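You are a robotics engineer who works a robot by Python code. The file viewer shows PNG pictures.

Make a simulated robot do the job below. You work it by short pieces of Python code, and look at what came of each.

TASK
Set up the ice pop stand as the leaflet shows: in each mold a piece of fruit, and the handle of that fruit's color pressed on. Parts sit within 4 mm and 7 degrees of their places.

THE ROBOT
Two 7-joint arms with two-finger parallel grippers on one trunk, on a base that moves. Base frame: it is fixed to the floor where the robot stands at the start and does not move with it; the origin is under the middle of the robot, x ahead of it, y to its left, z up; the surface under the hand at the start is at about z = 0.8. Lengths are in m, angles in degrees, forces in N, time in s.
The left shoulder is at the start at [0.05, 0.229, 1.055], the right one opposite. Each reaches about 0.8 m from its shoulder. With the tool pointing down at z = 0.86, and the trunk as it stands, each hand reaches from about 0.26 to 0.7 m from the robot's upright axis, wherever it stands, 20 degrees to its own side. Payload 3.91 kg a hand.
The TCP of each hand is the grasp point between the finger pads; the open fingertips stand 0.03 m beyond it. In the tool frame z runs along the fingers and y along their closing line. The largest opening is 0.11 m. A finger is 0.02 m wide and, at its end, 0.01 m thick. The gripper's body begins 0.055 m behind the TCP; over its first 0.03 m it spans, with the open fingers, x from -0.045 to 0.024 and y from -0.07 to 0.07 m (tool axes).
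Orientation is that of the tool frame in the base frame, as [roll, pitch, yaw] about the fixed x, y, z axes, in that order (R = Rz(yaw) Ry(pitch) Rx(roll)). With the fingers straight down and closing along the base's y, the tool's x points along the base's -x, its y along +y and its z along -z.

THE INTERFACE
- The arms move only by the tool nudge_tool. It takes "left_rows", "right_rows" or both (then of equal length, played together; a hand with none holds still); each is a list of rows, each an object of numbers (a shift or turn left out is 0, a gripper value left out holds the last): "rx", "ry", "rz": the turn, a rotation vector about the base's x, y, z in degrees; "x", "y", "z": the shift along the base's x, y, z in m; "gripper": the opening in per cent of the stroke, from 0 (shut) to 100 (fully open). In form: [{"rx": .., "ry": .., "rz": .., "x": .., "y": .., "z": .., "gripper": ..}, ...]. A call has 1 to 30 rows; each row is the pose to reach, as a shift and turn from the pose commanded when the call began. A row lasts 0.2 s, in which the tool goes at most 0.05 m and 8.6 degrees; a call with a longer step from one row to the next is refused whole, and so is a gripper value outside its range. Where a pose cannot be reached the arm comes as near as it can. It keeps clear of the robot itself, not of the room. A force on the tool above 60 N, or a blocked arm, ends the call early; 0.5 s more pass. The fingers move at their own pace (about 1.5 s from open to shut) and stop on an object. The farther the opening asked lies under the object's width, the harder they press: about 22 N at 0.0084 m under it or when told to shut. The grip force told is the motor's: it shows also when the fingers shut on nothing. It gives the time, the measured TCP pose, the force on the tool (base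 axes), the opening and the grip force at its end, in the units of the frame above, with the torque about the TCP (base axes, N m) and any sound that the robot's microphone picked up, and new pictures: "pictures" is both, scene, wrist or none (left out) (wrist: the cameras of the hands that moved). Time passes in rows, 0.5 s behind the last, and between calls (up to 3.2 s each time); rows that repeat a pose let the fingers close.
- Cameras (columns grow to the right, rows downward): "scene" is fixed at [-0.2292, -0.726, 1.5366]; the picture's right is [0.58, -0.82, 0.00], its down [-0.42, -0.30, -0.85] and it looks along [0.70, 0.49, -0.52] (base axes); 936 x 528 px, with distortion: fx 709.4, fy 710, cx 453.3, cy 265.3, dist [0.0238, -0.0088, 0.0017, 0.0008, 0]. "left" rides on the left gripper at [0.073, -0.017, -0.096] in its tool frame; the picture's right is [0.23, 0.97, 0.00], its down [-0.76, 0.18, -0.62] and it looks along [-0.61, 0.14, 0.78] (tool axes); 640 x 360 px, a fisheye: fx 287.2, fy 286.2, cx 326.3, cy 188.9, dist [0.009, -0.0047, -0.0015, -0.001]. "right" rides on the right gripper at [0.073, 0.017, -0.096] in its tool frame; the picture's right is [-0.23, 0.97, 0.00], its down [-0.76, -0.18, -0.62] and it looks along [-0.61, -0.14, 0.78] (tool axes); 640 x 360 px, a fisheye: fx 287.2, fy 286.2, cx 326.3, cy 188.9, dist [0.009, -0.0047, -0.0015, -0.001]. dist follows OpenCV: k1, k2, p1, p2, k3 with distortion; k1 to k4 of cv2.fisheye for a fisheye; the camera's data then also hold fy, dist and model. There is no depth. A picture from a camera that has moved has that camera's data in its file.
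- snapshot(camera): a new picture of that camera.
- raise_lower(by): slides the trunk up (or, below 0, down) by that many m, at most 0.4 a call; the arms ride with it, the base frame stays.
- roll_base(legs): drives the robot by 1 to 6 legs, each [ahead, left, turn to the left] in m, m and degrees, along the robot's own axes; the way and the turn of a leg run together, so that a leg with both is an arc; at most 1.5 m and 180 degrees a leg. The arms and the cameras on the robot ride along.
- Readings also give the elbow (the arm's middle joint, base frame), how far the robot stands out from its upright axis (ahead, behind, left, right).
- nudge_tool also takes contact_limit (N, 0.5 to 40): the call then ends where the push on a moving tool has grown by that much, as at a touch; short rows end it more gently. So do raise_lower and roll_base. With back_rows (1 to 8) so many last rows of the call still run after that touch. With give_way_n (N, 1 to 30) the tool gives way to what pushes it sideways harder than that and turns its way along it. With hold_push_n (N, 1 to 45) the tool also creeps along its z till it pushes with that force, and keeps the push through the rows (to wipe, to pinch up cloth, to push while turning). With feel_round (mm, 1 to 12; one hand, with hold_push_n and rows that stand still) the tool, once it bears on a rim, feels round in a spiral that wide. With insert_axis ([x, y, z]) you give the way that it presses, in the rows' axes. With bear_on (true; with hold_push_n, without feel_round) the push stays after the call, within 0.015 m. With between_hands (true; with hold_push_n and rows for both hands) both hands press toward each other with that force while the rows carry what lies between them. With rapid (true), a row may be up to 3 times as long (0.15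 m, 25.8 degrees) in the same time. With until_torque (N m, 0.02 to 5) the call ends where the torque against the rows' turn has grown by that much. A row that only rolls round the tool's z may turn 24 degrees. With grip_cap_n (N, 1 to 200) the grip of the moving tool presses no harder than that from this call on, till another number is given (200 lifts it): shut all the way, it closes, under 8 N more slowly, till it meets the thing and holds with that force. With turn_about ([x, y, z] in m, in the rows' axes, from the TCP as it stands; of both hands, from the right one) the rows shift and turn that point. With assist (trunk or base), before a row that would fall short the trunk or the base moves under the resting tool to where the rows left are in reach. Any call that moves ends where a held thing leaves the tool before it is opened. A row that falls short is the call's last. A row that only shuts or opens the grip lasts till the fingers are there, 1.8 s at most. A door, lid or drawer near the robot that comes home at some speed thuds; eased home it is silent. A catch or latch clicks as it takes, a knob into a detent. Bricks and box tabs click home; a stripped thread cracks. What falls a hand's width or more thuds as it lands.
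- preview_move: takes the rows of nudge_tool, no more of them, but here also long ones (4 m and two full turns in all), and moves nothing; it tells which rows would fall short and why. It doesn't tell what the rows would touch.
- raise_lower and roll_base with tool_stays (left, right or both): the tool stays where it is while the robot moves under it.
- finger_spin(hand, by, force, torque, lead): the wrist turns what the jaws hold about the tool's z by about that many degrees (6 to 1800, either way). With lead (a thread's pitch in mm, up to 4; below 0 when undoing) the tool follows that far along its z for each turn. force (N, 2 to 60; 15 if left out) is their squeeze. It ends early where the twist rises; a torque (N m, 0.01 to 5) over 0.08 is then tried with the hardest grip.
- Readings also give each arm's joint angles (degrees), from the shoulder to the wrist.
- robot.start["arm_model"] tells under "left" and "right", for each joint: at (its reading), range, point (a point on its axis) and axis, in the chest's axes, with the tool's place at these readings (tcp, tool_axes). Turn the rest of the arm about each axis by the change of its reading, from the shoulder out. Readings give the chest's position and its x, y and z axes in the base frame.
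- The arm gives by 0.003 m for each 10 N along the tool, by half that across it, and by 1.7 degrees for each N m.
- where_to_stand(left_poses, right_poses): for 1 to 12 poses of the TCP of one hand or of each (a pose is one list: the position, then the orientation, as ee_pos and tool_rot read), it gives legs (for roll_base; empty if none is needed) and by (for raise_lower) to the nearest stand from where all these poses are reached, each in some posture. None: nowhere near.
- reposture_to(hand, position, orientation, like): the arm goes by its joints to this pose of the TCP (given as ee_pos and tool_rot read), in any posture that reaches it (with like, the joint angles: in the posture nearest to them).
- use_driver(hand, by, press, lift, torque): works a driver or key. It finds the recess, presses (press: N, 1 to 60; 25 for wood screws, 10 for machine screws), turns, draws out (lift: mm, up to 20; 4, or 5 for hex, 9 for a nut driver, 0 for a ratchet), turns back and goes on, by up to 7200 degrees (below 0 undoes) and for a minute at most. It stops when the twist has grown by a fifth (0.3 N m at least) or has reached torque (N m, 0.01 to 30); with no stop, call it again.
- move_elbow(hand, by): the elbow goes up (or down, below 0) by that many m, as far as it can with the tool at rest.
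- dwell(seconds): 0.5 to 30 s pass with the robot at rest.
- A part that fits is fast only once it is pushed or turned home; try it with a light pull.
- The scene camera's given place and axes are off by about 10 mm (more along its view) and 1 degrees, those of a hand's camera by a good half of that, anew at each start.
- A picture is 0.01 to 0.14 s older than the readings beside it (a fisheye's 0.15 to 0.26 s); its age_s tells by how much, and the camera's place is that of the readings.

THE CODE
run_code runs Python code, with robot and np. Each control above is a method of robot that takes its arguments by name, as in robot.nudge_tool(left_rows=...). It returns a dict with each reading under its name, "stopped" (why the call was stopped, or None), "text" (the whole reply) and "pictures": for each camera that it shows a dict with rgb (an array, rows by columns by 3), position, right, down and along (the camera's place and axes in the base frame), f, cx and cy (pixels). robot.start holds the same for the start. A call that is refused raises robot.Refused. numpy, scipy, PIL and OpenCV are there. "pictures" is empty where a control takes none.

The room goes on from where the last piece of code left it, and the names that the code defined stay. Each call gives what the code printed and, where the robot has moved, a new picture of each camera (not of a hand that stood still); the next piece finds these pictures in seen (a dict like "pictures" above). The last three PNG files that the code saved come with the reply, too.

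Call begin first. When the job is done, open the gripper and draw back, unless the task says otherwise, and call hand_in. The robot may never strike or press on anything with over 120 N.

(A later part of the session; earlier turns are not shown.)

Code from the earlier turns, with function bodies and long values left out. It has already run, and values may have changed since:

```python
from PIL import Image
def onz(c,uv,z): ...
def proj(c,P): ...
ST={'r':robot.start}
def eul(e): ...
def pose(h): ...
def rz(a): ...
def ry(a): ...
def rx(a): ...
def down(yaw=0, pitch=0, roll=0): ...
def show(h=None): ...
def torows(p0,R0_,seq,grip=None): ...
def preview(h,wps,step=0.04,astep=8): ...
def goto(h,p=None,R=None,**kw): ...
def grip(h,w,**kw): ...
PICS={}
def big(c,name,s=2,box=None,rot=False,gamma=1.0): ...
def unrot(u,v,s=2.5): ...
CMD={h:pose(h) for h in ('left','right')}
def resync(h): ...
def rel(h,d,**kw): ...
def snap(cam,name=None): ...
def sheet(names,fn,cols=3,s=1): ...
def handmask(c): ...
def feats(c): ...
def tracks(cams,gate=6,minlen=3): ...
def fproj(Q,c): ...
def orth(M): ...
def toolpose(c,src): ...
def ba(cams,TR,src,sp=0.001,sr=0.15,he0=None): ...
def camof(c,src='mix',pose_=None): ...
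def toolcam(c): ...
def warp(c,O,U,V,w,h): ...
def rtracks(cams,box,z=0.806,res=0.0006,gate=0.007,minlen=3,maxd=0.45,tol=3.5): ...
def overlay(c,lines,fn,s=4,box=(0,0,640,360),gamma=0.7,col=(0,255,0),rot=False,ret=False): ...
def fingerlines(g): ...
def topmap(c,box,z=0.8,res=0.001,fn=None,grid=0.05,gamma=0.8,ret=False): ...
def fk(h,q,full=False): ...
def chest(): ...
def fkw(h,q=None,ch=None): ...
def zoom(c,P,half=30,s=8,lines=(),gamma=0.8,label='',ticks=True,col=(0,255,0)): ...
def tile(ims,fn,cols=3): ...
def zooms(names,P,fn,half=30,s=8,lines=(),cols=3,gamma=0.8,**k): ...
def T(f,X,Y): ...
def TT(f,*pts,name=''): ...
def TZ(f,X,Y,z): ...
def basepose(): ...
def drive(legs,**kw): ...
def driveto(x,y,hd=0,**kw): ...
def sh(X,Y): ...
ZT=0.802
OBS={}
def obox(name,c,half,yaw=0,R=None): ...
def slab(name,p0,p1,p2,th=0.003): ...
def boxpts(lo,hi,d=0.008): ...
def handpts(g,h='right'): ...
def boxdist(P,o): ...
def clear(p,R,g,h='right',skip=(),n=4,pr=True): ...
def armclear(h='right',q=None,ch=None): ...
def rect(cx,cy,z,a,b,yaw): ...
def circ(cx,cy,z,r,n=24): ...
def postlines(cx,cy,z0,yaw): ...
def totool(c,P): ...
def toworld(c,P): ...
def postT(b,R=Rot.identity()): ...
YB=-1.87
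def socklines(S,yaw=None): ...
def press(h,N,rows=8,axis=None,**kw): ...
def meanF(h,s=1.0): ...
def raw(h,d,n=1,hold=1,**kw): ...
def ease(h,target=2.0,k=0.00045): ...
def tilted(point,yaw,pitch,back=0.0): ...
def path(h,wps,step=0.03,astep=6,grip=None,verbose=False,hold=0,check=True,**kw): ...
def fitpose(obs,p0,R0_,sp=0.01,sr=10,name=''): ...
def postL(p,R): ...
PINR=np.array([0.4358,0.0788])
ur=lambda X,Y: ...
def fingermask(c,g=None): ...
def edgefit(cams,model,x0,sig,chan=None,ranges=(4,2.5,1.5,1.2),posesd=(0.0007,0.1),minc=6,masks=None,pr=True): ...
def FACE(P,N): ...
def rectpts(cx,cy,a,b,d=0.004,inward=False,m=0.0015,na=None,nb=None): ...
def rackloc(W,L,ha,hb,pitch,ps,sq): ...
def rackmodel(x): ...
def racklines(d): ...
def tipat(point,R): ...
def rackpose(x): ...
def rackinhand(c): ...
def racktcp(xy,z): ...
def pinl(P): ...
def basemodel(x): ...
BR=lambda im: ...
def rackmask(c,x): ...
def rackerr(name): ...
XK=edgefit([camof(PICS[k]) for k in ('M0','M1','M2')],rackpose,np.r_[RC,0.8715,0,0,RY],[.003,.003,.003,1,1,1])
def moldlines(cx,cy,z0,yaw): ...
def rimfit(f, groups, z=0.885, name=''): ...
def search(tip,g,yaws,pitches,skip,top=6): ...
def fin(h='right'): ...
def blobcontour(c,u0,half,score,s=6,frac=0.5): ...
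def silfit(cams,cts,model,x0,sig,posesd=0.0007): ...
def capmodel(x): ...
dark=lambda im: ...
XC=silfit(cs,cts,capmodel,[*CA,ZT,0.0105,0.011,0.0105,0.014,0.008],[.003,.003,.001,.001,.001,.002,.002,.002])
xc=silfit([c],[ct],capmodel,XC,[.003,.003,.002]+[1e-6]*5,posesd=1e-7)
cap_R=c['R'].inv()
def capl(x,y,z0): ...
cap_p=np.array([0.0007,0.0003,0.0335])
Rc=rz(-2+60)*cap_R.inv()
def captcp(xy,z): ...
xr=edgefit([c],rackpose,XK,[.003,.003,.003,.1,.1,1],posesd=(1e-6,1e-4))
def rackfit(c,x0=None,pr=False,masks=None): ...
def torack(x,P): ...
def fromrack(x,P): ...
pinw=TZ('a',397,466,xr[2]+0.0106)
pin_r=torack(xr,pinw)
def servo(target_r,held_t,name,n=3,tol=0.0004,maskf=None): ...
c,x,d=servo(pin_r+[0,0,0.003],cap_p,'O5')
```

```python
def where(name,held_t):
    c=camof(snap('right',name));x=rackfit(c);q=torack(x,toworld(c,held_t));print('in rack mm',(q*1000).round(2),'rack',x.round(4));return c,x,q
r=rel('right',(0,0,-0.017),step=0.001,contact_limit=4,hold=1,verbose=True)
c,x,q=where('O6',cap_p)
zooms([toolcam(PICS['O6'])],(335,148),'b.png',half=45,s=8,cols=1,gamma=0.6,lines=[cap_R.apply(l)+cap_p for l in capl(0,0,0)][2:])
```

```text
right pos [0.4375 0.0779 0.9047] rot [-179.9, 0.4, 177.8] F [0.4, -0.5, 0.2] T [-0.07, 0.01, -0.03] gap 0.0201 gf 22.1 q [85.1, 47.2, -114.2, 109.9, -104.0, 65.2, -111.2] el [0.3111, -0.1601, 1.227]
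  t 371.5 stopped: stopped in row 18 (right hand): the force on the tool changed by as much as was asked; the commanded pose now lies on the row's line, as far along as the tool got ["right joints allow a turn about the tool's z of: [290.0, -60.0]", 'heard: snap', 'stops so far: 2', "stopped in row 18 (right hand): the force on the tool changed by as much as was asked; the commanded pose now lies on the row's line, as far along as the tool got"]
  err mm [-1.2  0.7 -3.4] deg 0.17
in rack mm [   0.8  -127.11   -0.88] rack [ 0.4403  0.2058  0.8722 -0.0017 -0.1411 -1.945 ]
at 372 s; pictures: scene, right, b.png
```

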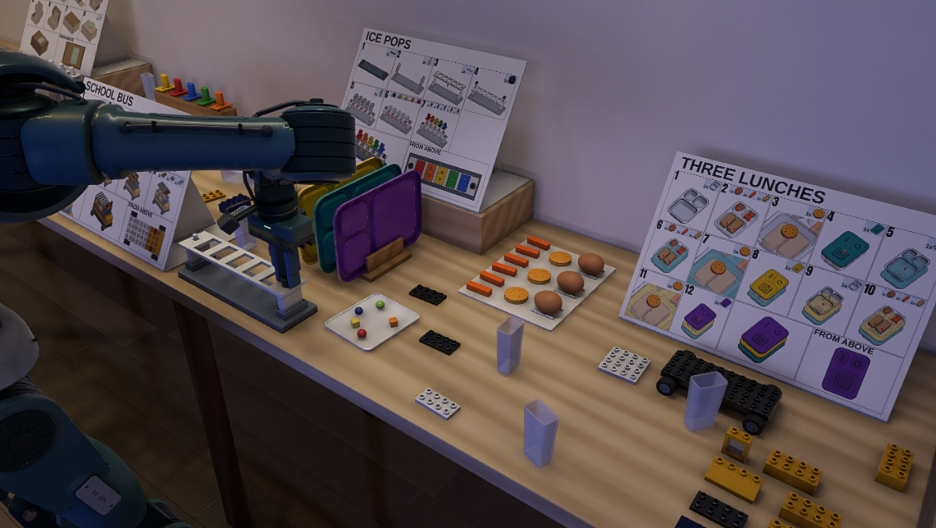

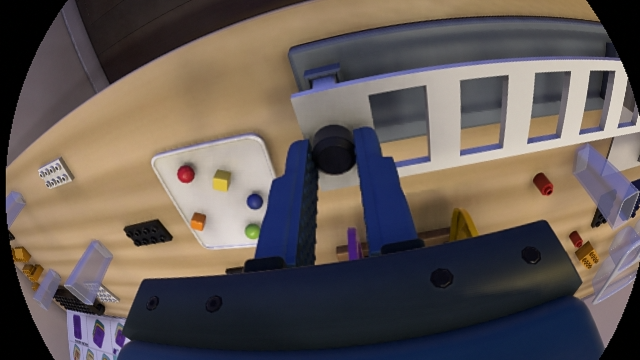

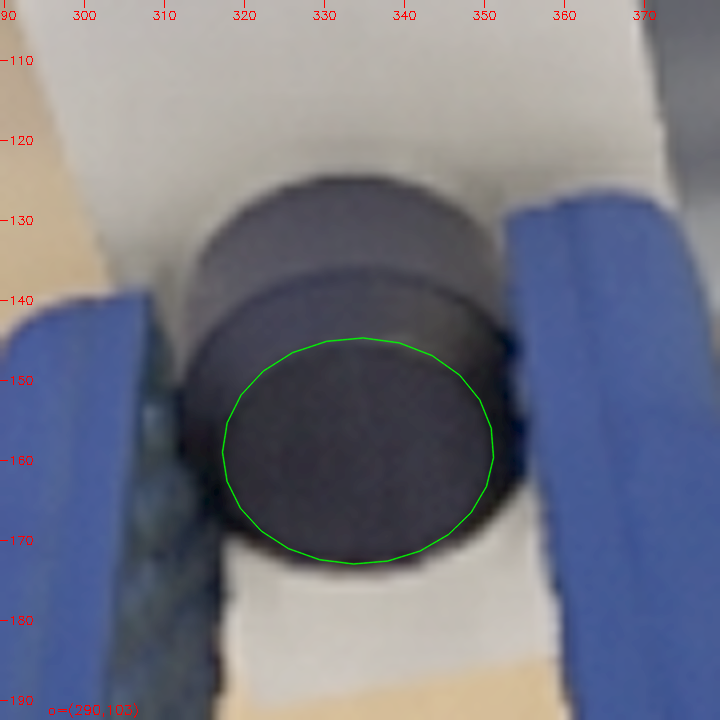

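```python
press('right',10,6);ease('right',1.0)
grip('right',0.036)
raw('right',(0,0,0.06),5,hold=2)
c=camof(snap('right','O7'));x=rackfit(c)
zooms(['O7'],np.r_[PINR,0.88],'a.png',half=(40,40),s=9,cols=1,lines=capl(*fromrack(x,[0,-0.12715,0])))
OBS['postR']=(np.r_[PINR,0.851],np.array([0.022,0.011,0.035]),rz(YB))
CB=np.array([0.7727,0.1994])
obox('lidrack',(0.665,0.113,0.806),(0.062,0.069,0.005),-2.0);obox('lidrack2',(0.668,0.113,0.825),(0.050,0.060,0.02),-2.0)
obox('ybrick',(0.756,0.345,0.813),(0.017,0.034,0.012),0);obox('rbrick',(0.70,0.367,0.815),(0.008,0.008,0.013),0)
res=[]
for yw in range(90,180,5):
    for pt in range(-55,-15,5):
        R=down(yw,pt);tip=np.r_[CB,0.8035]-R.apply([-0.009,0,0])
        res.append((clear(tipat(tip,R),R,0.032,skip=['table'],pr=False),yw,pt))
res.sort(key=lambda t:-t[0][0]);print(res[:14])
```

```text
right pos [0.4376 0.0784 0.9045] rot [180.0, 0.5, 177.8] F [-0.6, -0.6, 8.6] T [-0.03, 0.02, 0.03] gap 0.0201 gf 22.1 q [85.0, 47.2, -114.1, 109.8, -104.2, 65.1, -111.2] el [0.3111, -0.1637, 1.2254]
  t 372.9 stopped: None ["right joints allow a turn about the tool's z of: [290.0, -60.0]", 'stops so far: 2']
eased [0.6, -0.5, 0.5] [0.437, 0.0783, 0.903]
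right pos [0.4361 0.0783 0.9029] rot [-179.9, 0.4, 177.7] F [-0.1, 0.3, 0.3] T [-0.01, 0.0, 0.03] gap 0.0362 gf 0.1 q [84.9, 47.1, -114.1, 109.9, -104.2, 65.2, -111.0] el [0.3111, -0.1637, 1.2254]
  t 376.5 stopped: None ["right joints allow a turn about the tool's z of: [290.0, -60.0]", 'stops so far: 2']
[((10, 'housing', 'box'), 115, -50), ((10, 'housing', 'ybrick'), 120, -50), ((10, 'camera', 'lidY'), 120, -45), ((9, 'housing', 'ybrick'), 130, -50), ((9, 'finger', 'lidY'), 135, -50), ((8, 'housing', 'ybrick'), 125, -50), ((8, 'camera', 'lidY'), 140, -50), ((8, 'finger', 'lidY'), 145, -55), ((8, 'finger', 'lidY'), 150, -55), ((7, 'housing', 'box'), 110, -55), ((7, 'camera', 'lidY'), 125, -45), ((6, 'housing', 'ybrick'), 115, -55), ((6, 'housing', 'popleaf'), 115, -45), ((6, 'housing', 'ybrick'), 140, -55)]
at 378 s; pictures: scene, right, a.png
```

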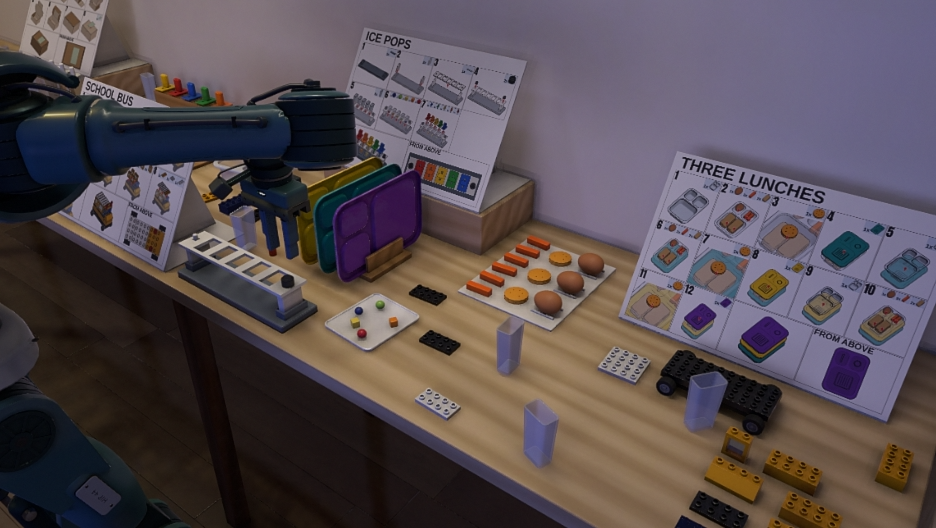

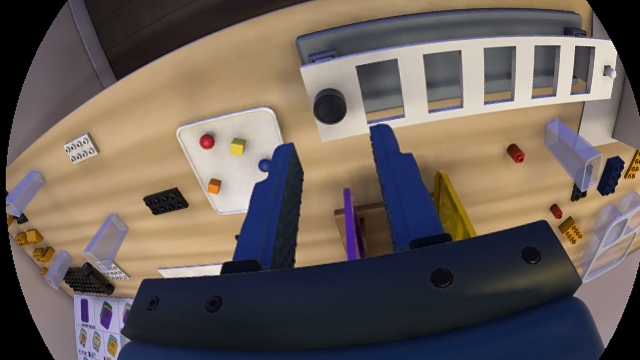

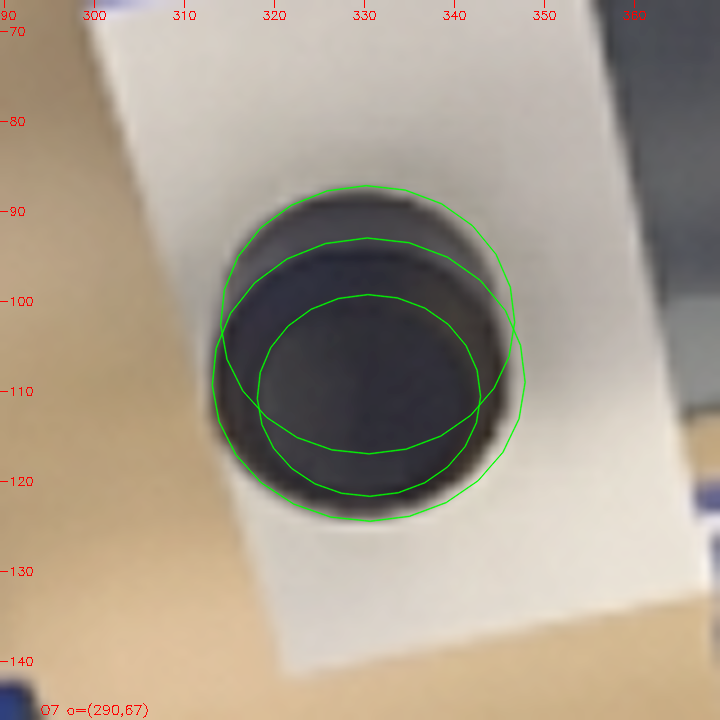

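```python
S_=snap('scene','S5')
pts=[((0.7189,-0.3575,0.809),(590.3,322.3)),((0.4358,0.0785,0.880),(287.5,280.5)),((0.4447,0.3333,0.881),(196,236)),((0.4905,-0.4482,0.866),(582,391)),((0.6985,-0.0005,0.867),(420,239))]
def boxlines(lo,hi):
    x0,y0,z0=lo;x1,y1,z1=hi
    a=[(x0,y0,z0),(x1,y0,z0),(x1,y1,z0),(x0,y1,z0),(x0,y0,z0)];b=[(x,y,z1) for x,y,_ in a]
    return [np.array(a),np.array(b)]+[np.array([a[i],b[i]]) for i in range(4)]
HB=[((-0.045,-0.058,-0.085),(0.024,0.058,-0.055)),((-0.047,-0.062,-0.125),(0.035,0.062,-0.085)),((0.062,-0.008,-0.135),(0.108,0.045,-0.082))]
views=[((0.30,-0.30,1.10),down(-52,0,25)),((0.30,-0.30,1.10),down(-142,25,0))]
goto('right',(0.42,0.05,1.05),down(-10))
for i,(p,R) in enumerate(views):
    goto('right',p,R,hold=3);s_=snap('scene','SH%d'%i);s_['P'],s_['R']=pose('right');s_['gap']=ST['r']['right_finger_gap']
ims=[]
for i in range(2):
    s_=PICS['SH%d'%i];L=[toworld(s_,l) for b_ in HB for l in boxlines(*b_)]+[toworld(s_,l) for l in fingerlines(s_['gap']+0.003)]
    ims.append(zoom(s_,toworld(s_,[0.02,0,-0.08]),half=110,s=4,lines=L,gamma=0.55))
tile(ims,'a.png',2)
```

```text
at 387 s; pictures: scene, right, a.png
```

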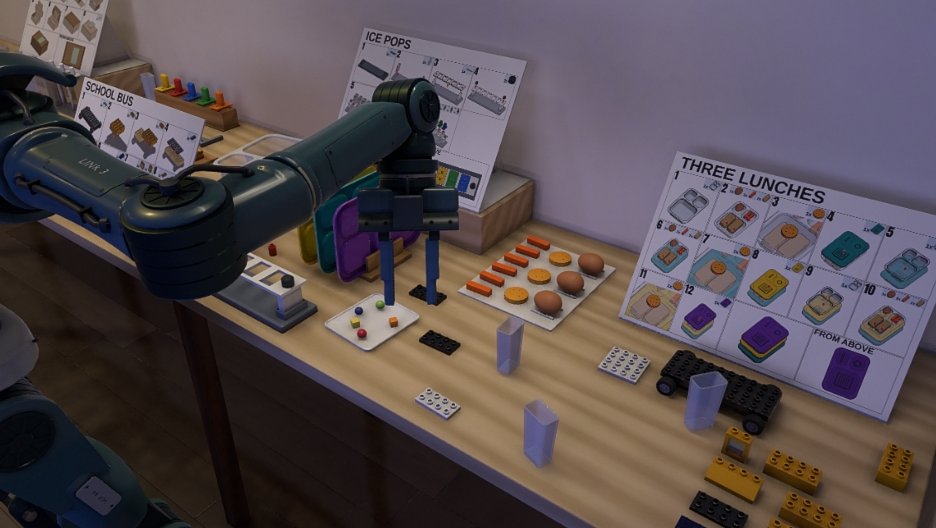

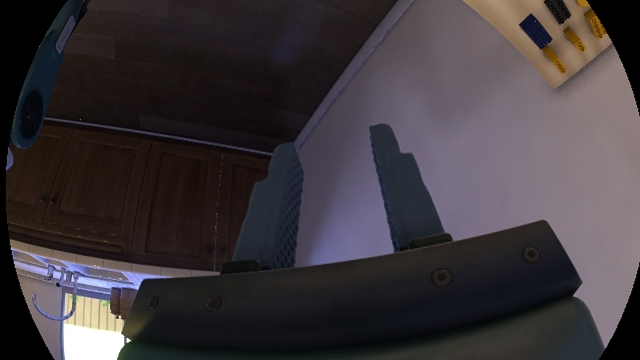

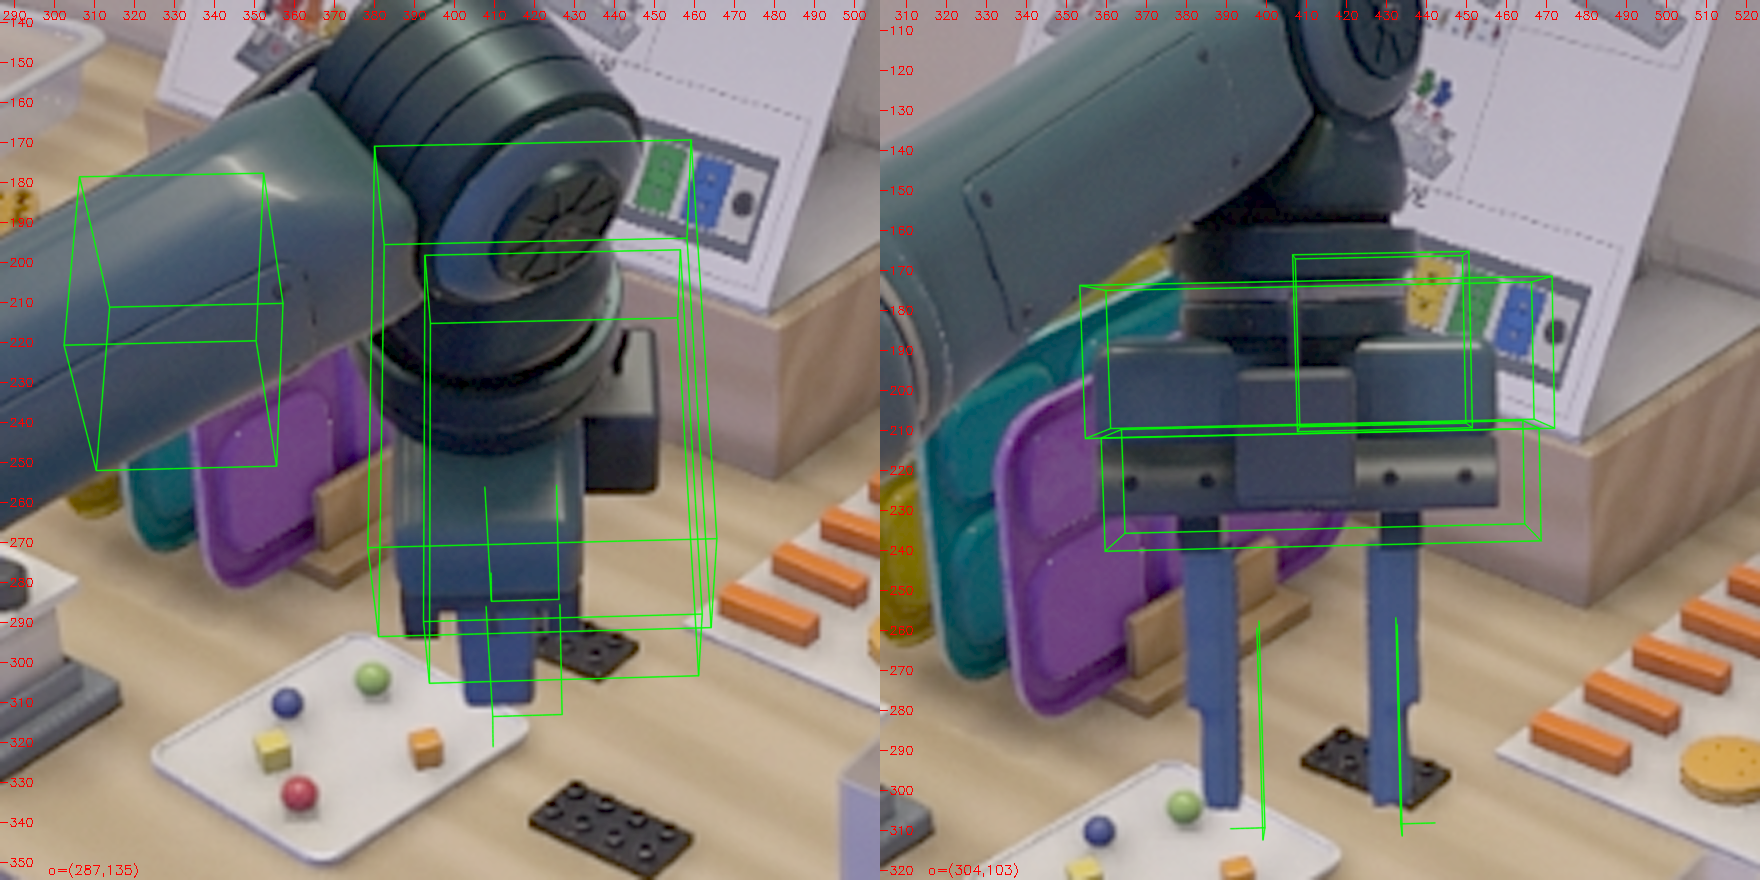

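```python
path('right',[((0.30,-0.30,1.10),down(-190,0,0)),((0.30,-0.30,1.10),down(-232,0,25))],hold=3)
s_=snap('scene','SH2');s_['P'],s_['R']=pose('right');s_['gap']=ST['r']['right_finger_gap']
HB=[((-0.024,-0.056,-0.104),(0.024,0.056,-0.055)),((-0.045,-0.017,-0.097),(-0.024,0.017,-0.058)),((0.062,-0.008,-0.135),(0.108,0.045,-0.082))]
s2=dict(s_);s2['cx']-=5.5;s2['cy']-=5.5
L=[toworld(s_,l) for b_ in HB for l in boxlines(*b_)]+[toworld(s_,l) for l in fingerlines(s_['gap']+0.003)]+[[toworld(s_,[0.073,0.0147,-0.095])]]
Image.fromarray(zoom(s2,toworld(s_,[0.03,0,-0.08]),half=110,s=5,lines=L,gamma=0.55)).save('a.png')
for k,uvs in (('N0',[(547,100),(557,100),(543,20),(538,190)]),('N2',[(618,150),(628,150),(600,80)])):
    print(k,[onz(camof(PICS[k]),uv,0.976).round(4) for uv in uvs])
```

```text
N0 [array([0.7401, 0.1605, 0.976 ]), array([0.7399, 0.1549, 0.976 ]), array([0.7714, 0.1614, 0.976 ]), array([0.6995, 0.1599, 0.976 ])]
N2 [array([0.7566, 0.1626, 0.976 ]), array([0.7561, 0.1563, 0.976 ]), array([0.7774, 0.1762, 0.976 ])]
at 391 s; pictures: scene, right, a.png
```

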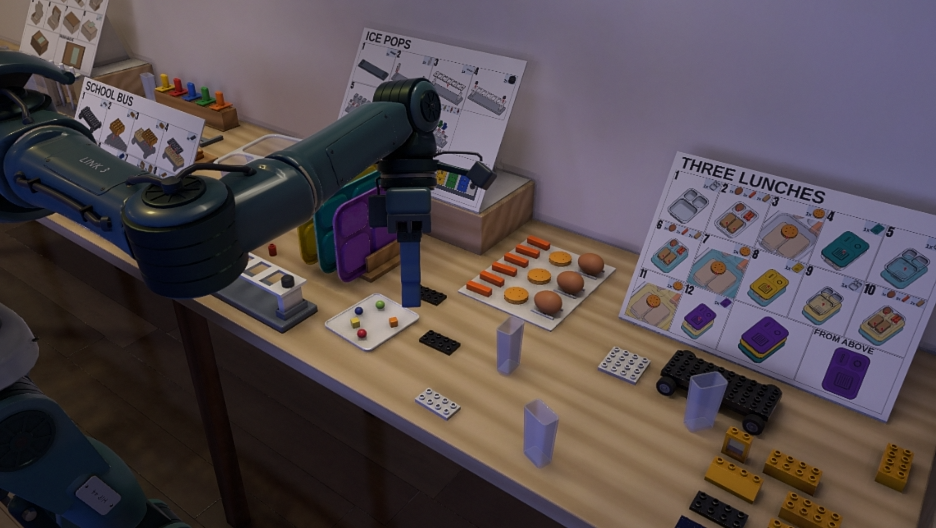

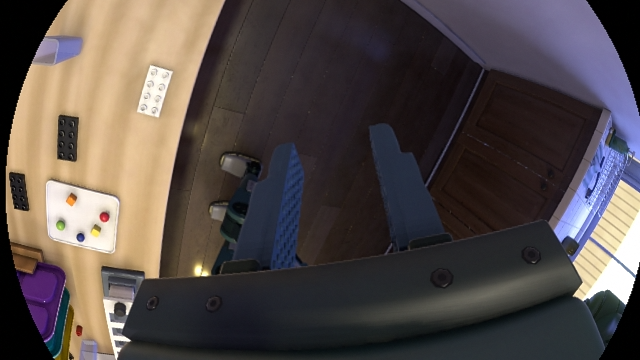

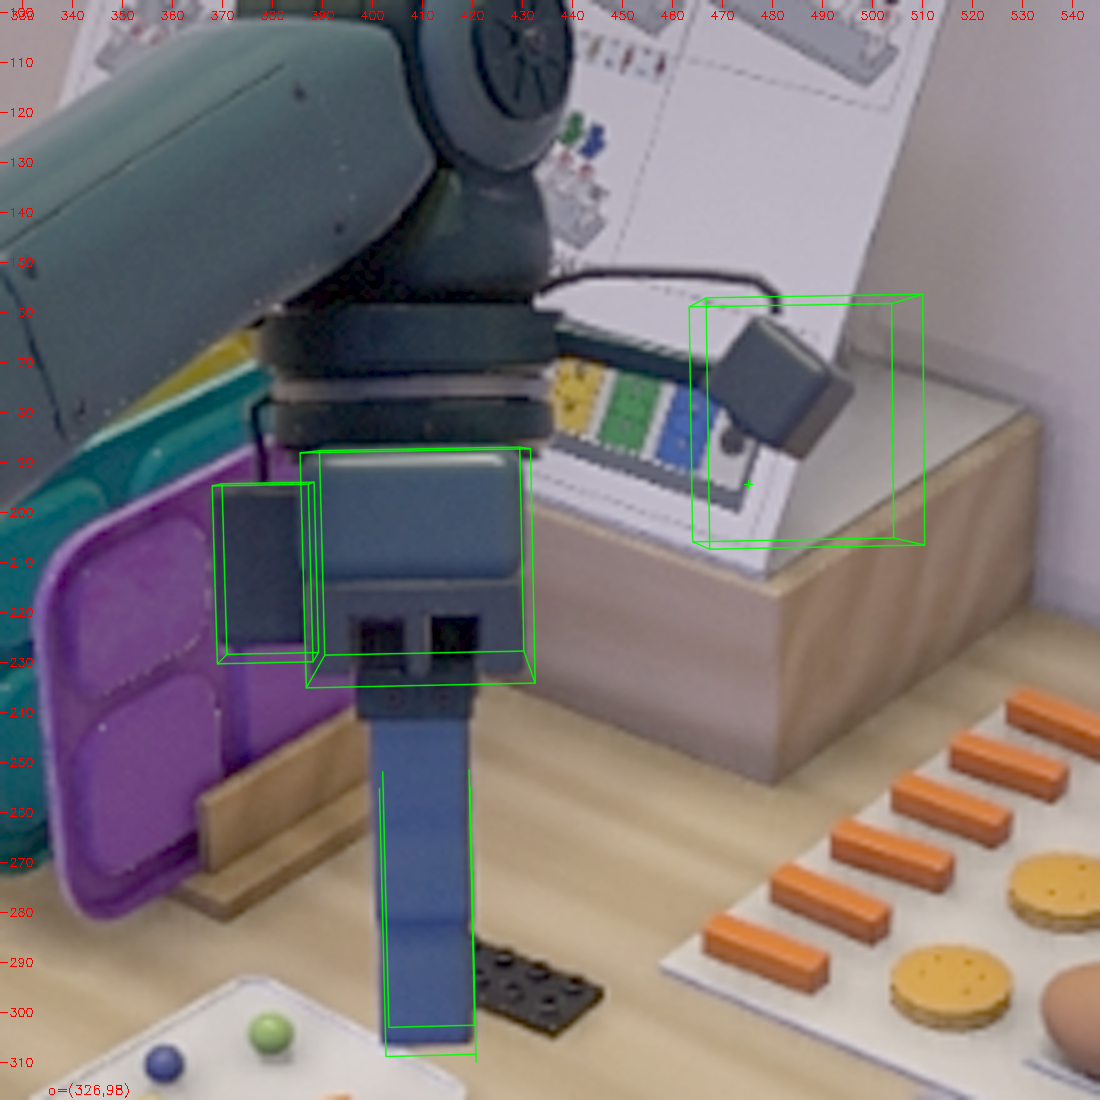

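```python
_HP={}
def handpts(g,h='right'):
    key=(round(g,4),h)
    if key in _HP: return _HP[key]
    s=1 if h=='right' else -1;D_={};g=g+0.002
    f=np.vstack([boxpts((-0.01,g/2,0.005),(0.01,g/2+0.010,0.03),0.004),boxpts((-0.011,g/2,-0.055),(0.011,g/2+0.015,0.005),0.005)])
    D_['finger']=np.vstack([f,f*[1,-1,1]])
    D_['housing']=np.vstack([boxpts((-0.024,-0.056,-0.104),(0.024,0.056,-0.055),0.006),boxpts((-0.045,-0.017,-0.097),(-0.024,0.017,-0.058),0.006)])
    D_['wrist']=np.vstack([circ(0,0,z,0.036 if z>-0.15 else 0.05,20) for z in np.arange(-0.24,-0.103,0.008)])
    D_['camera']=np.vstack([boxpts((0.064,0.0,-0.133),(0.098,0.038,-0.094),0.006),boxpts((0.03,0.0,-0.145),(0.08,0.03,-0.115))])*[1,s,1]
    _HP[key]=D_;return D_
slab('lidY',(0.553,0.163,0.805),(0.772,0.156,0.805),(0.553,0.163,0.976),0.005)
keep=['lidY','lidrack','lidrack2','box','popleaf','ybrick','rbrick'];skipB=[k for k in OBS if k not in keep]
def capgrip(xy,yw,pt,zlow=0.8032):
    R=down(yw,pt);k=np.clip(pt/15,-1,1)*0.008
    tipc=np.r_[xy,zlow+(0.010-abs(k))*abs(np.sin(np.radians(pt)))]-R.apply([k,0,0])
    return tipat(tipc,R),R
res=[]
for yw in range(-180,180,5):
    for pt in range(-50,51,5):
        p,R=capgrip(CB,yw,pt);res.append((clear(p,R,0.031,skip=skipB,pr=False),yw,pt))
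res.sort(key=lambda t:-t[0][0]);print(res[:12]);print([r for r in res if abs(r[2])<=30][:12]);print([r for r in res if abs(r[2])<=15][:8])
```

```text
[((13, 'finger', 'box'), 120, -50), ((13, 'finger', 'box'), 125, -50), ((12, 'camera', 'rbrick'), -55, 45), ((12, 'housing', 'box'), 115, -50), ((12, 'finger', 'box'), 120, -45), ((12, 'finger', 'lidY'), 125, -45), ((12, 'finger', 'lidY'), 130, -50), ((11, 'finger', 'lidY'), -55, 40), ((11, 'finger', 'lidY'), -50, 45), ((11, 'finger', 'lidY'), -45, 50), ((11, 'finger', 'lidY'), 125, -40), ((11, 'finger', 'lidY'), 130, -45)]
[((8, 'finger', 'lidY'), -45, 30), ((7, 'housing', 'popleaf'), -50, 30), ((4, 'housing', 'lidY'), -40, 30), ((2, 'housing', 'popleaf'), -55, 30), ((2, 'housing', 'popleaf'), -50, 25), ((2, 'housing', 'lidY'), -45, 25), ((0, 'housing', 'lidY'), -35, 30), ((-1, 'housing', 'popleaf'), -60, 30), ((-1, 'housing', 'popleaf'), -55, 25), ((-1, 'housing', 'lidY'), -40, 25), ((-2, 'housing', 'popleaf'), -65, 30), ((-2, 'housing', 'popleaf'), -60, 25)]
[((-3, 'camera', 'popleaf'), -175, 0), ((-3, 'camera', 'popleaf'), -175, 5), ((-3, 'camera', 'popleaf'), -170, 5), ((-3, 'camera', 'popleaf'), -170, 10), ((-3, 'camera', 'popleaf'), -155, 0), ((-3, 'camera', 'popleaf'), -150, 0), ((-3, 'camera', 'popleaf'), -145, 0), ((-3, 'housing', 'box'), -90, 0)]
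at 391 s; pictures: none, as the robot has not moved
```

```python
pg,Rg=capgrip(CB,125,-43)
for d in ((-0.02,0.03,0.22),(-0.02,0.03,0.12),(-0.02,0.03,0.05),(-0.006,0.008,0.02),(0,0,0)): clear(pg+d,Rg,0.031,n=3,skip=['table'])
path('right',[((0.36,-0.1,1.12),down(-232,0,0)),((0.42,0.1,1.12),down(-240,-10,0))])
driveto(0.07,0.38,20)
goto('right',pg+[-0.04,0.01,0.25],Rg,grip=31/1.1);show('right');armclear()
goto('right',pg+[-0.02,0.03,0.13],Rg,hold=2);show('right');armclear()
c=camof(snap('right','P0'))
```

```text
clear mm [(71, 'finger', 'lidY'), (78, 'finger', 'lids'), (97, 'finger', 'popleaf')]
clear mm [(41, 'finger', 'lidY'), (48, 'finger', 'popleaf'), (51, 'finger', 'lids')]
clear mm [(34, 'finger', 'box'), (37, 'finger', 'popleaf'), (41, 'finger', 'lidY')]
clear mm [(19, 'finger', 'box'), (20, 'finger', 'lidY'), (24, 'finger', 'lidrack')]
clear mm [(12, 'finger', 'box'), (12, 'finger', 'lidY'), (15, 'housing', 'popleaf')]
base [ 0.0658  0.3785 20.1   ] out [0.438, 0.295, 0.69, 0.5] chest [0.0656, 0.3805, 1.251] stopped None ['stops so far: 2']
right pos [0.7231 0.222  1.0849] rot [179.8, -43.0, -54.8] F [-0.2, -0.7, -0.3] T [-0.04, -0.03, 0.0] gap 0.0316 gf 0.1 q [97.6, 42.3, -107.2, 83.5, -121.6, 98.0, 115.8] el [0.4856, 0.0823, 1.2789]
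  t 399.3 stopped: None ["right joints allow a turn about the tool's z of: [60.0, -290.0]", 'stops so far: 2']
arm clear right [(136, 'fore', 'bus'), (222, 'fore', 'lidY'), (224, 'fore', 'lids')]
right pos [0.745  0.2418 0.9624] rot [179.8, -43.0, -54.8] F [-0.6, 0.2, -0.6] T [0.0, 0.01, -0.01] gap 0.0316 gf 0.2 q [85.4, 32.9, -111.6, 68.4, -124.5, 85.6, 120.4] el [0.4936, 0.1345, 1.2175]
  t 400.8 stopped: None ["right joints allow a turn about the tool's z of: [60.0, -300.0]", 'stops so far: 2']
arm clear right [(69, 'fore', 'bus'), (142, 'fore', 'lidY'), (145, 'fore', 'lids')]
at 401 s; pictures: scene, right, left
```

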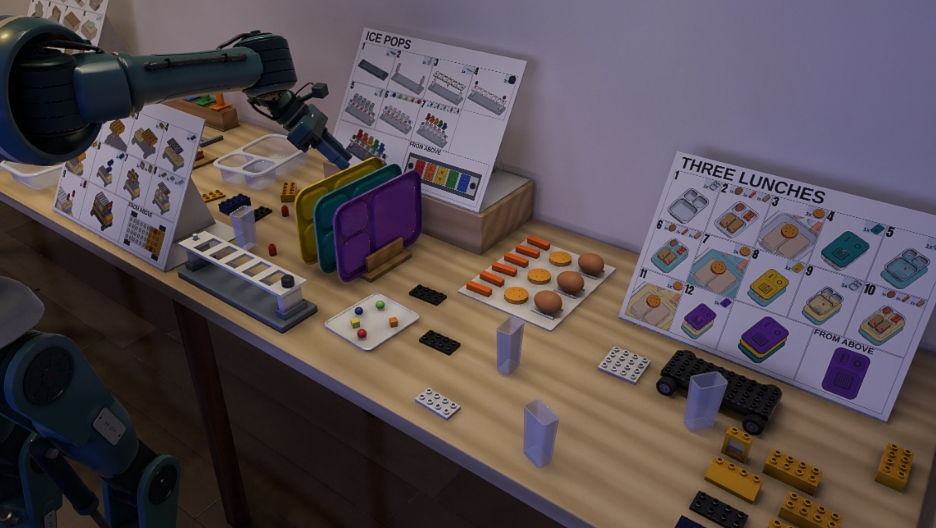

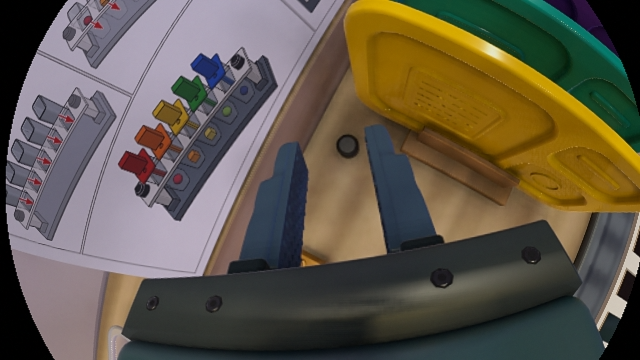

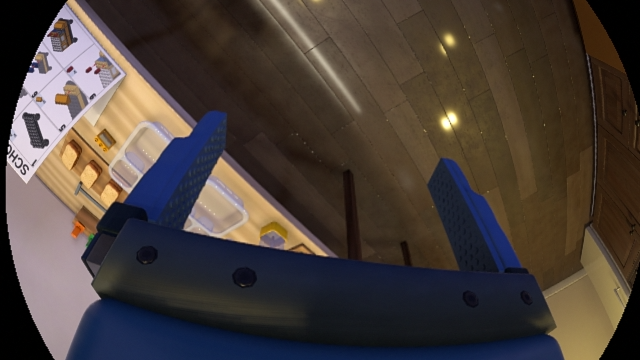

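```python
big(PICS['P0'],'b.png',4,box=(0,0,330,280),rot=True,gamma=0.8)
r=goto('right',pg+[-0.02,0.03,0.05],Rg,step=0.01,contact_limit=4,hold=1);armclear();show('right')
c=camof(snap('right','P1'))
def obslines(k):
    cc,hf,R=OBS[k];return [R.apply(l)+cc for l in boxlines(-hf,hf)]
overlay(c,obslines('lidY')+obslines('box')+obslines('lidrack2')+capl(*CB,ZT),'a.png',2.5)
```

```text
arm clear right [(53, 'fore', 'bus'), (94, 'fore', 'lidY'), (98, 'fore', 'lids')]
right pos [0.7455 0.2412 0.8822] rot [179.8, -43.0, -54.8] F [0.2, 1.0, 0.0] T [0.01, 0.0, 0.03] gap 0.0316 gf 0.0 q [75.9, 27.2, -112.2, 56.9, -127.2, 77.8, 122.1] el [0.4917, 0.1619, 1.1702]
  t 404.4 stopped: None ["right joints allow a turn about the tool's z of: [50.0, -300.0]", 'stops so far: 2']
at 404 s; pictures: scene, right, b.png, a.png
```

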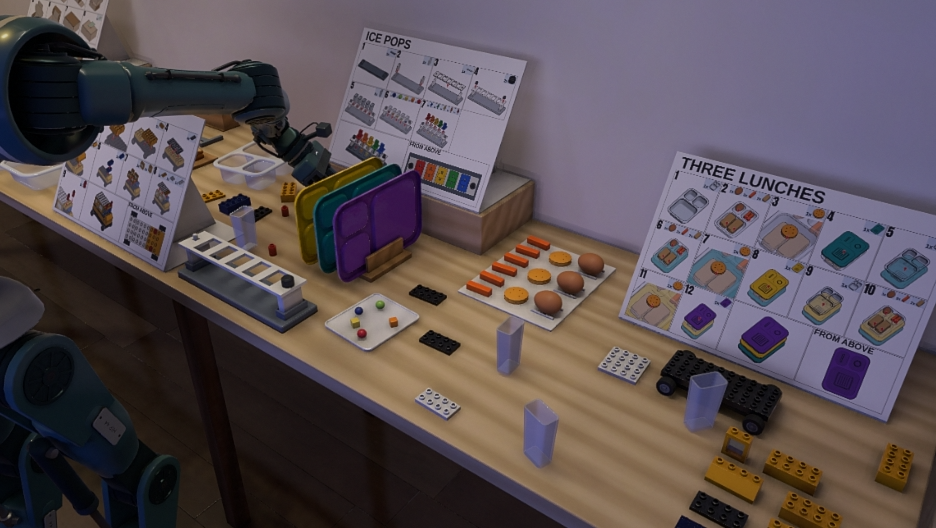

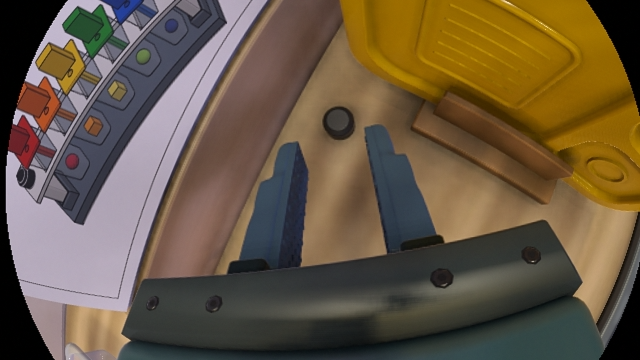

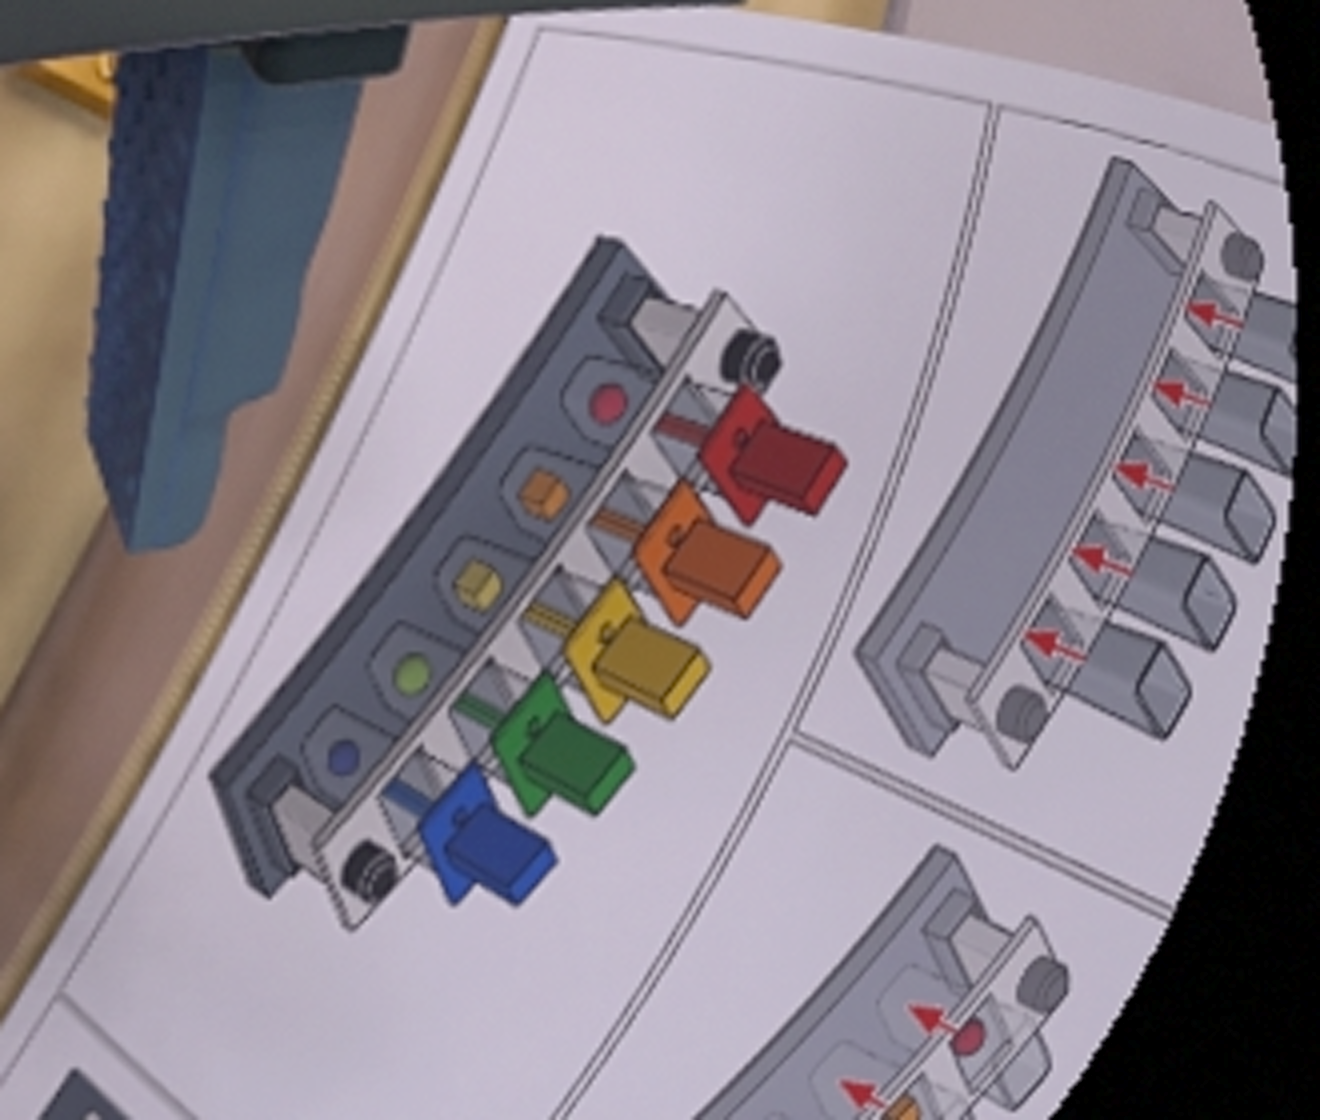

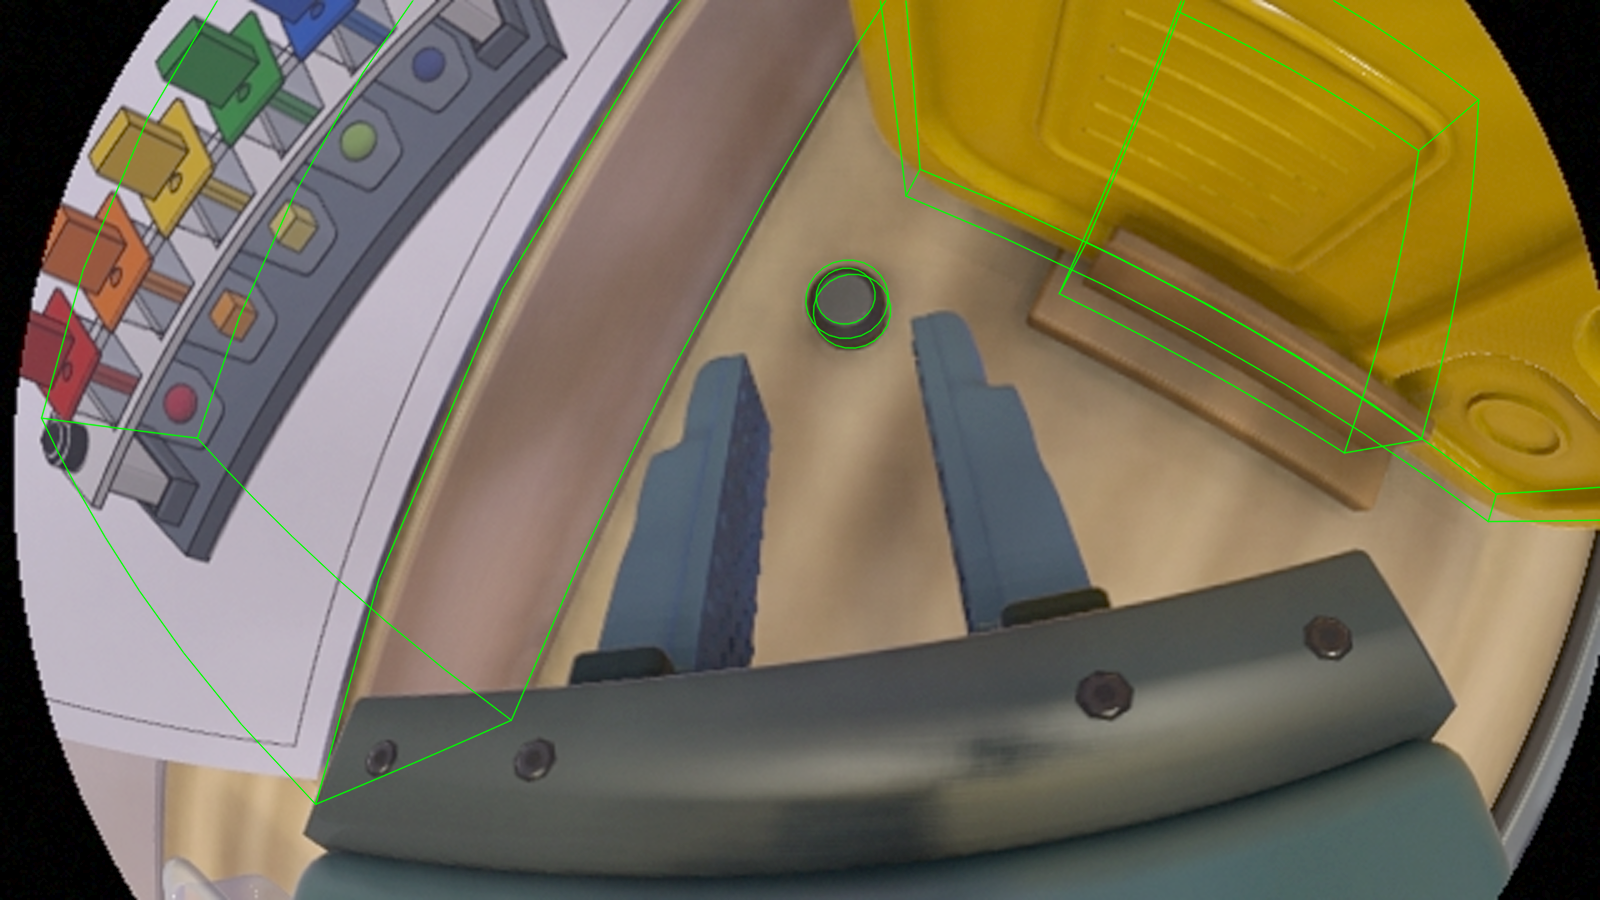

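```python
r=goto('right',pg+[-0.006,0.008,0.02],Rg,step=0.005,contact_limit=3,hold=2)
c=camof(snap('right','P2'))
XC2=XC.copy();XC2[2]=0.801
def capsil(c,xy,half=22,z=0.801,sz=0.0005):
    ct=blobcontour(c,proj(c,np.r_[xy,z+0.008]),half,lambda im:-(im[...,0]-0.3*im[...,2]))
    x0=XC2.copy();x0[:2]=xy;x0[2]=z
    return silfit([c],[ct],capmodel,x0,[.003,.003,sz,.0003,.0003]+[1e-6]*3,posesd=1e-7)
xc=capsil(c,CB)
off=c['P']-CMD['right'][0];print(off)
pg2=capgrip(xc[:2],125,-43)[0]-Rg.apply([0,0.0004,0])-off*[1,1,0.5]
r=goto('right',pg2,Rg,step=0.003,contact_limit=2.5,hold=2,verbose=True);armclear()
c=camof(snap('right','P3'));xc=capsil(c,xc[:2],25);print('cap in tool',totool(c,xc[:3]),'low corner',toworld(c,[-0.01,0,0.03]))
zooms(['P3'],np.r_[CB,0.81],'a.png',half=(60,50),s=8,cols=1,gamma=0.6,lines=capl(*xc[:3]))
```

```text
sil [0.771  0.2013 0.8009 0.011  0.0115 0.0119 0.0145 0.0094] med px 0.18
[-0.      0.0016 -0.0003]
right pos [0.7613 0.2127 0.8329] rot [179.8, -43.0, -54.8] F [0.6, 0.8, -0.7] T [0.02, 0.0, 0.02] gap 0.0316 gf 0.1 q [69.0, 23.2, -111.9, 41.1, -127.2, 68.0, 117.1] el [0.4803, 0.1791, 1.1362]
  t 408.8 stopped: None ["right joints allow a turn about the tool's z of: [60.0, -290.0]", 'stops so far: 2']
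  err mm [ 1.7 -0.8 -0.8] deg 0.16
arm clear right [(58, 'fore', 'lidY'), (63, 'fore', 'lids'), (75, 'fore', 'bus')]
sil [0.7706 0.2018 0.8013 0.0111 0.0126 0.0119 0.0145 0.0094] med px 0.7
cap in tool [-0.0109 -0.0006  0.0329] low corner [0.7694 0.2025 0.804 ]
at 409 s; pictures: scene, right, a.png
```

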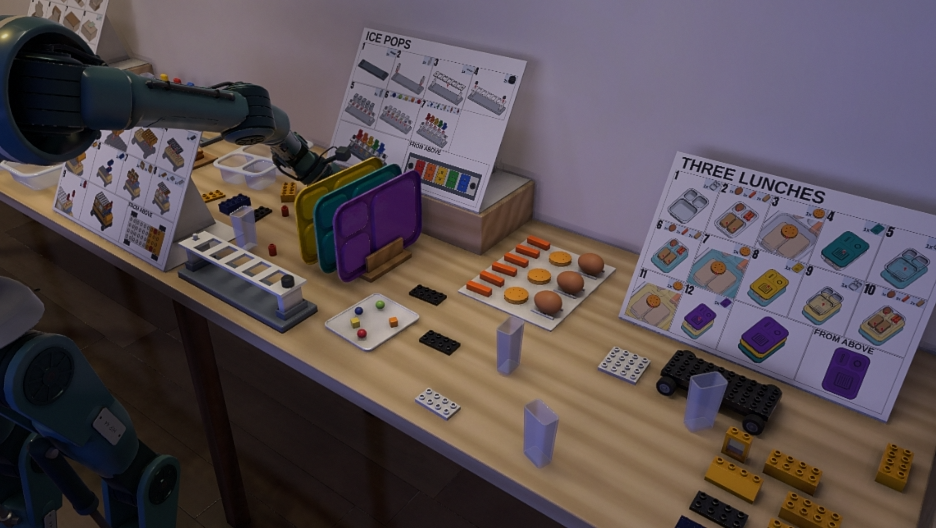

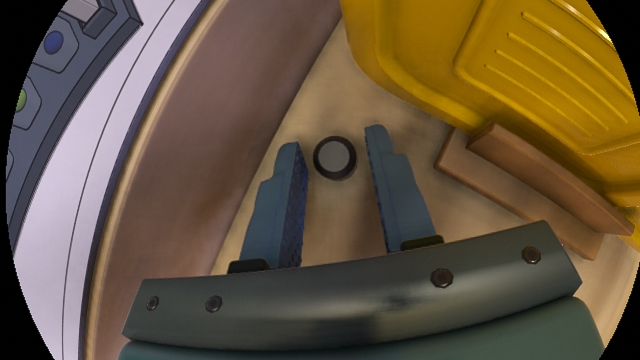

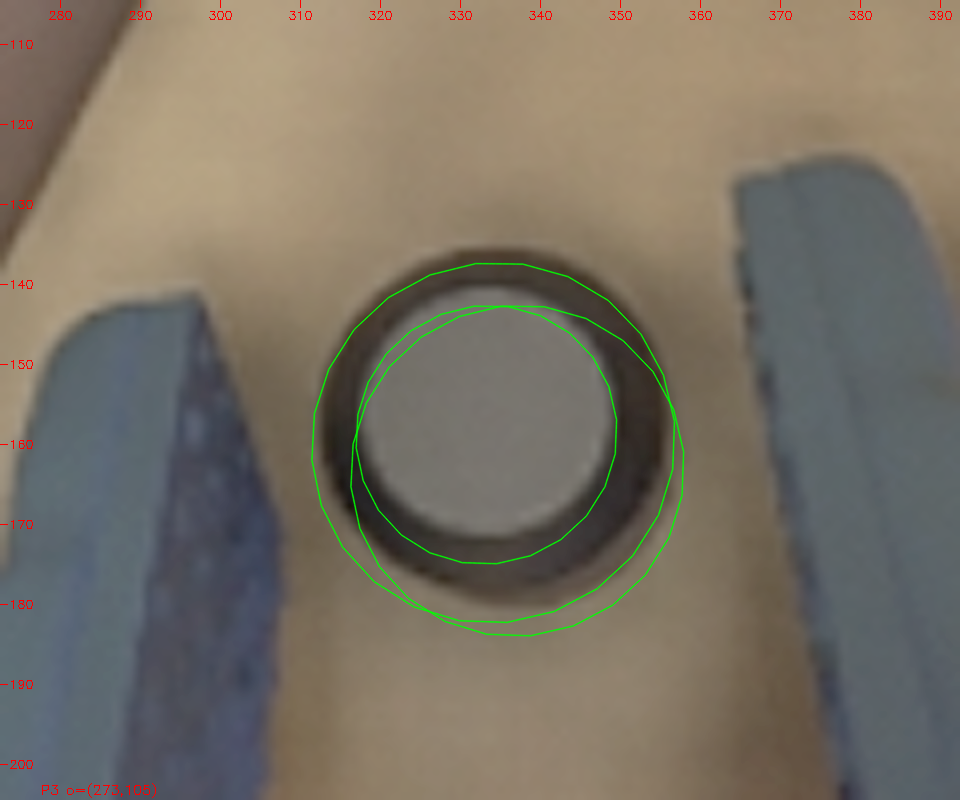

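```python
top=TZ('a',487,412,0.8155);lc=toworld(c,[-0.01,0.0004,0.03]);print(top,lc)
fw=np.array([np.cos(np.radians(-55)),np.sin(np.radians(-55)),0])
d=(top-lc)*[1,1,0]-fw*0.0008+[0,0,-0.001];print(d)
r=rel('right',d,step=0.001,contact_limit=2.5,hold=2,verbose=True)
c=camof(snap('right','P4'))
grip('right',0.0);c=camof(snap('right','P5'))
p0_=CMD['right'][0]
path('right',[(p0_+[-0.003,0.004,0.012],None),(p0_+[-0.02,0.03,0.05],None)],step=0.005,hold=2);show('right')
snap('right','P6')
zooms(['P4','P5','P6'],(335,158),'a.png',half=(40,40),s=7,cols=3,gamma=0.6)
```

```text
[0.7711 0.2005 0.8155] [0.7691 0.2023 0.804 ]
[ 0.0016 -0.0011 -0.001 ]
right pos [0.7648 0.2115 0.8311] rot [179.8, -43.0, -54.8] F [0.3, 0.1, -0.3] T [-0.02, 0.03, 0.03] gap 0.0316 gf 0.0 q [68.7, 22.8, -111.8, 39.9, -127.0, 67.5, 116.4] el [0.4794, 0.1801, 1.1379]
  t 410.0 stopped: None ["right joints allow a turn about the tool's z of: [60.0, -290.0]", 'stops so far: 2']
  err mm [-0.2 -0.8  0. ] deg 0.16
right pos [0.7648 0.2115 0.8311] rot [179.8, -43.0, -54.8] F [0.2, -0.5, 0.1] T [0.03, 0.0, -0.02] gap 0.0203 gf 21.7 q [68.7, 22.8, -111.8, 39.9, -127.1, 67.5, 116.5] el [0.4794, 0.1801, 1.1379]
  t 411.0 stopped: None ["right joints allow a turn about the tool's z of: [60.0, -290.0]", 'stops so far: 2']
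right pos [0.7449 0.2421 0.8817] rot [179.8, -43.0, -54.8] F [0.5, -0.6, 0.5] T [0.04, 0.01, 0.03] gap 0.0203 gf 22.1 q [75.5, 27.3, -111.5, 56.8, -127.7, 77.9, 121.9] el [0.4905, 0.1585, 1.1675]
  t 414.1 stopped: None ["right joints allow a turn about the tool's z of: [50.0, -300.0]", 'stops so far: 2']
at 414 s; pictures: scene, right, a.png
```

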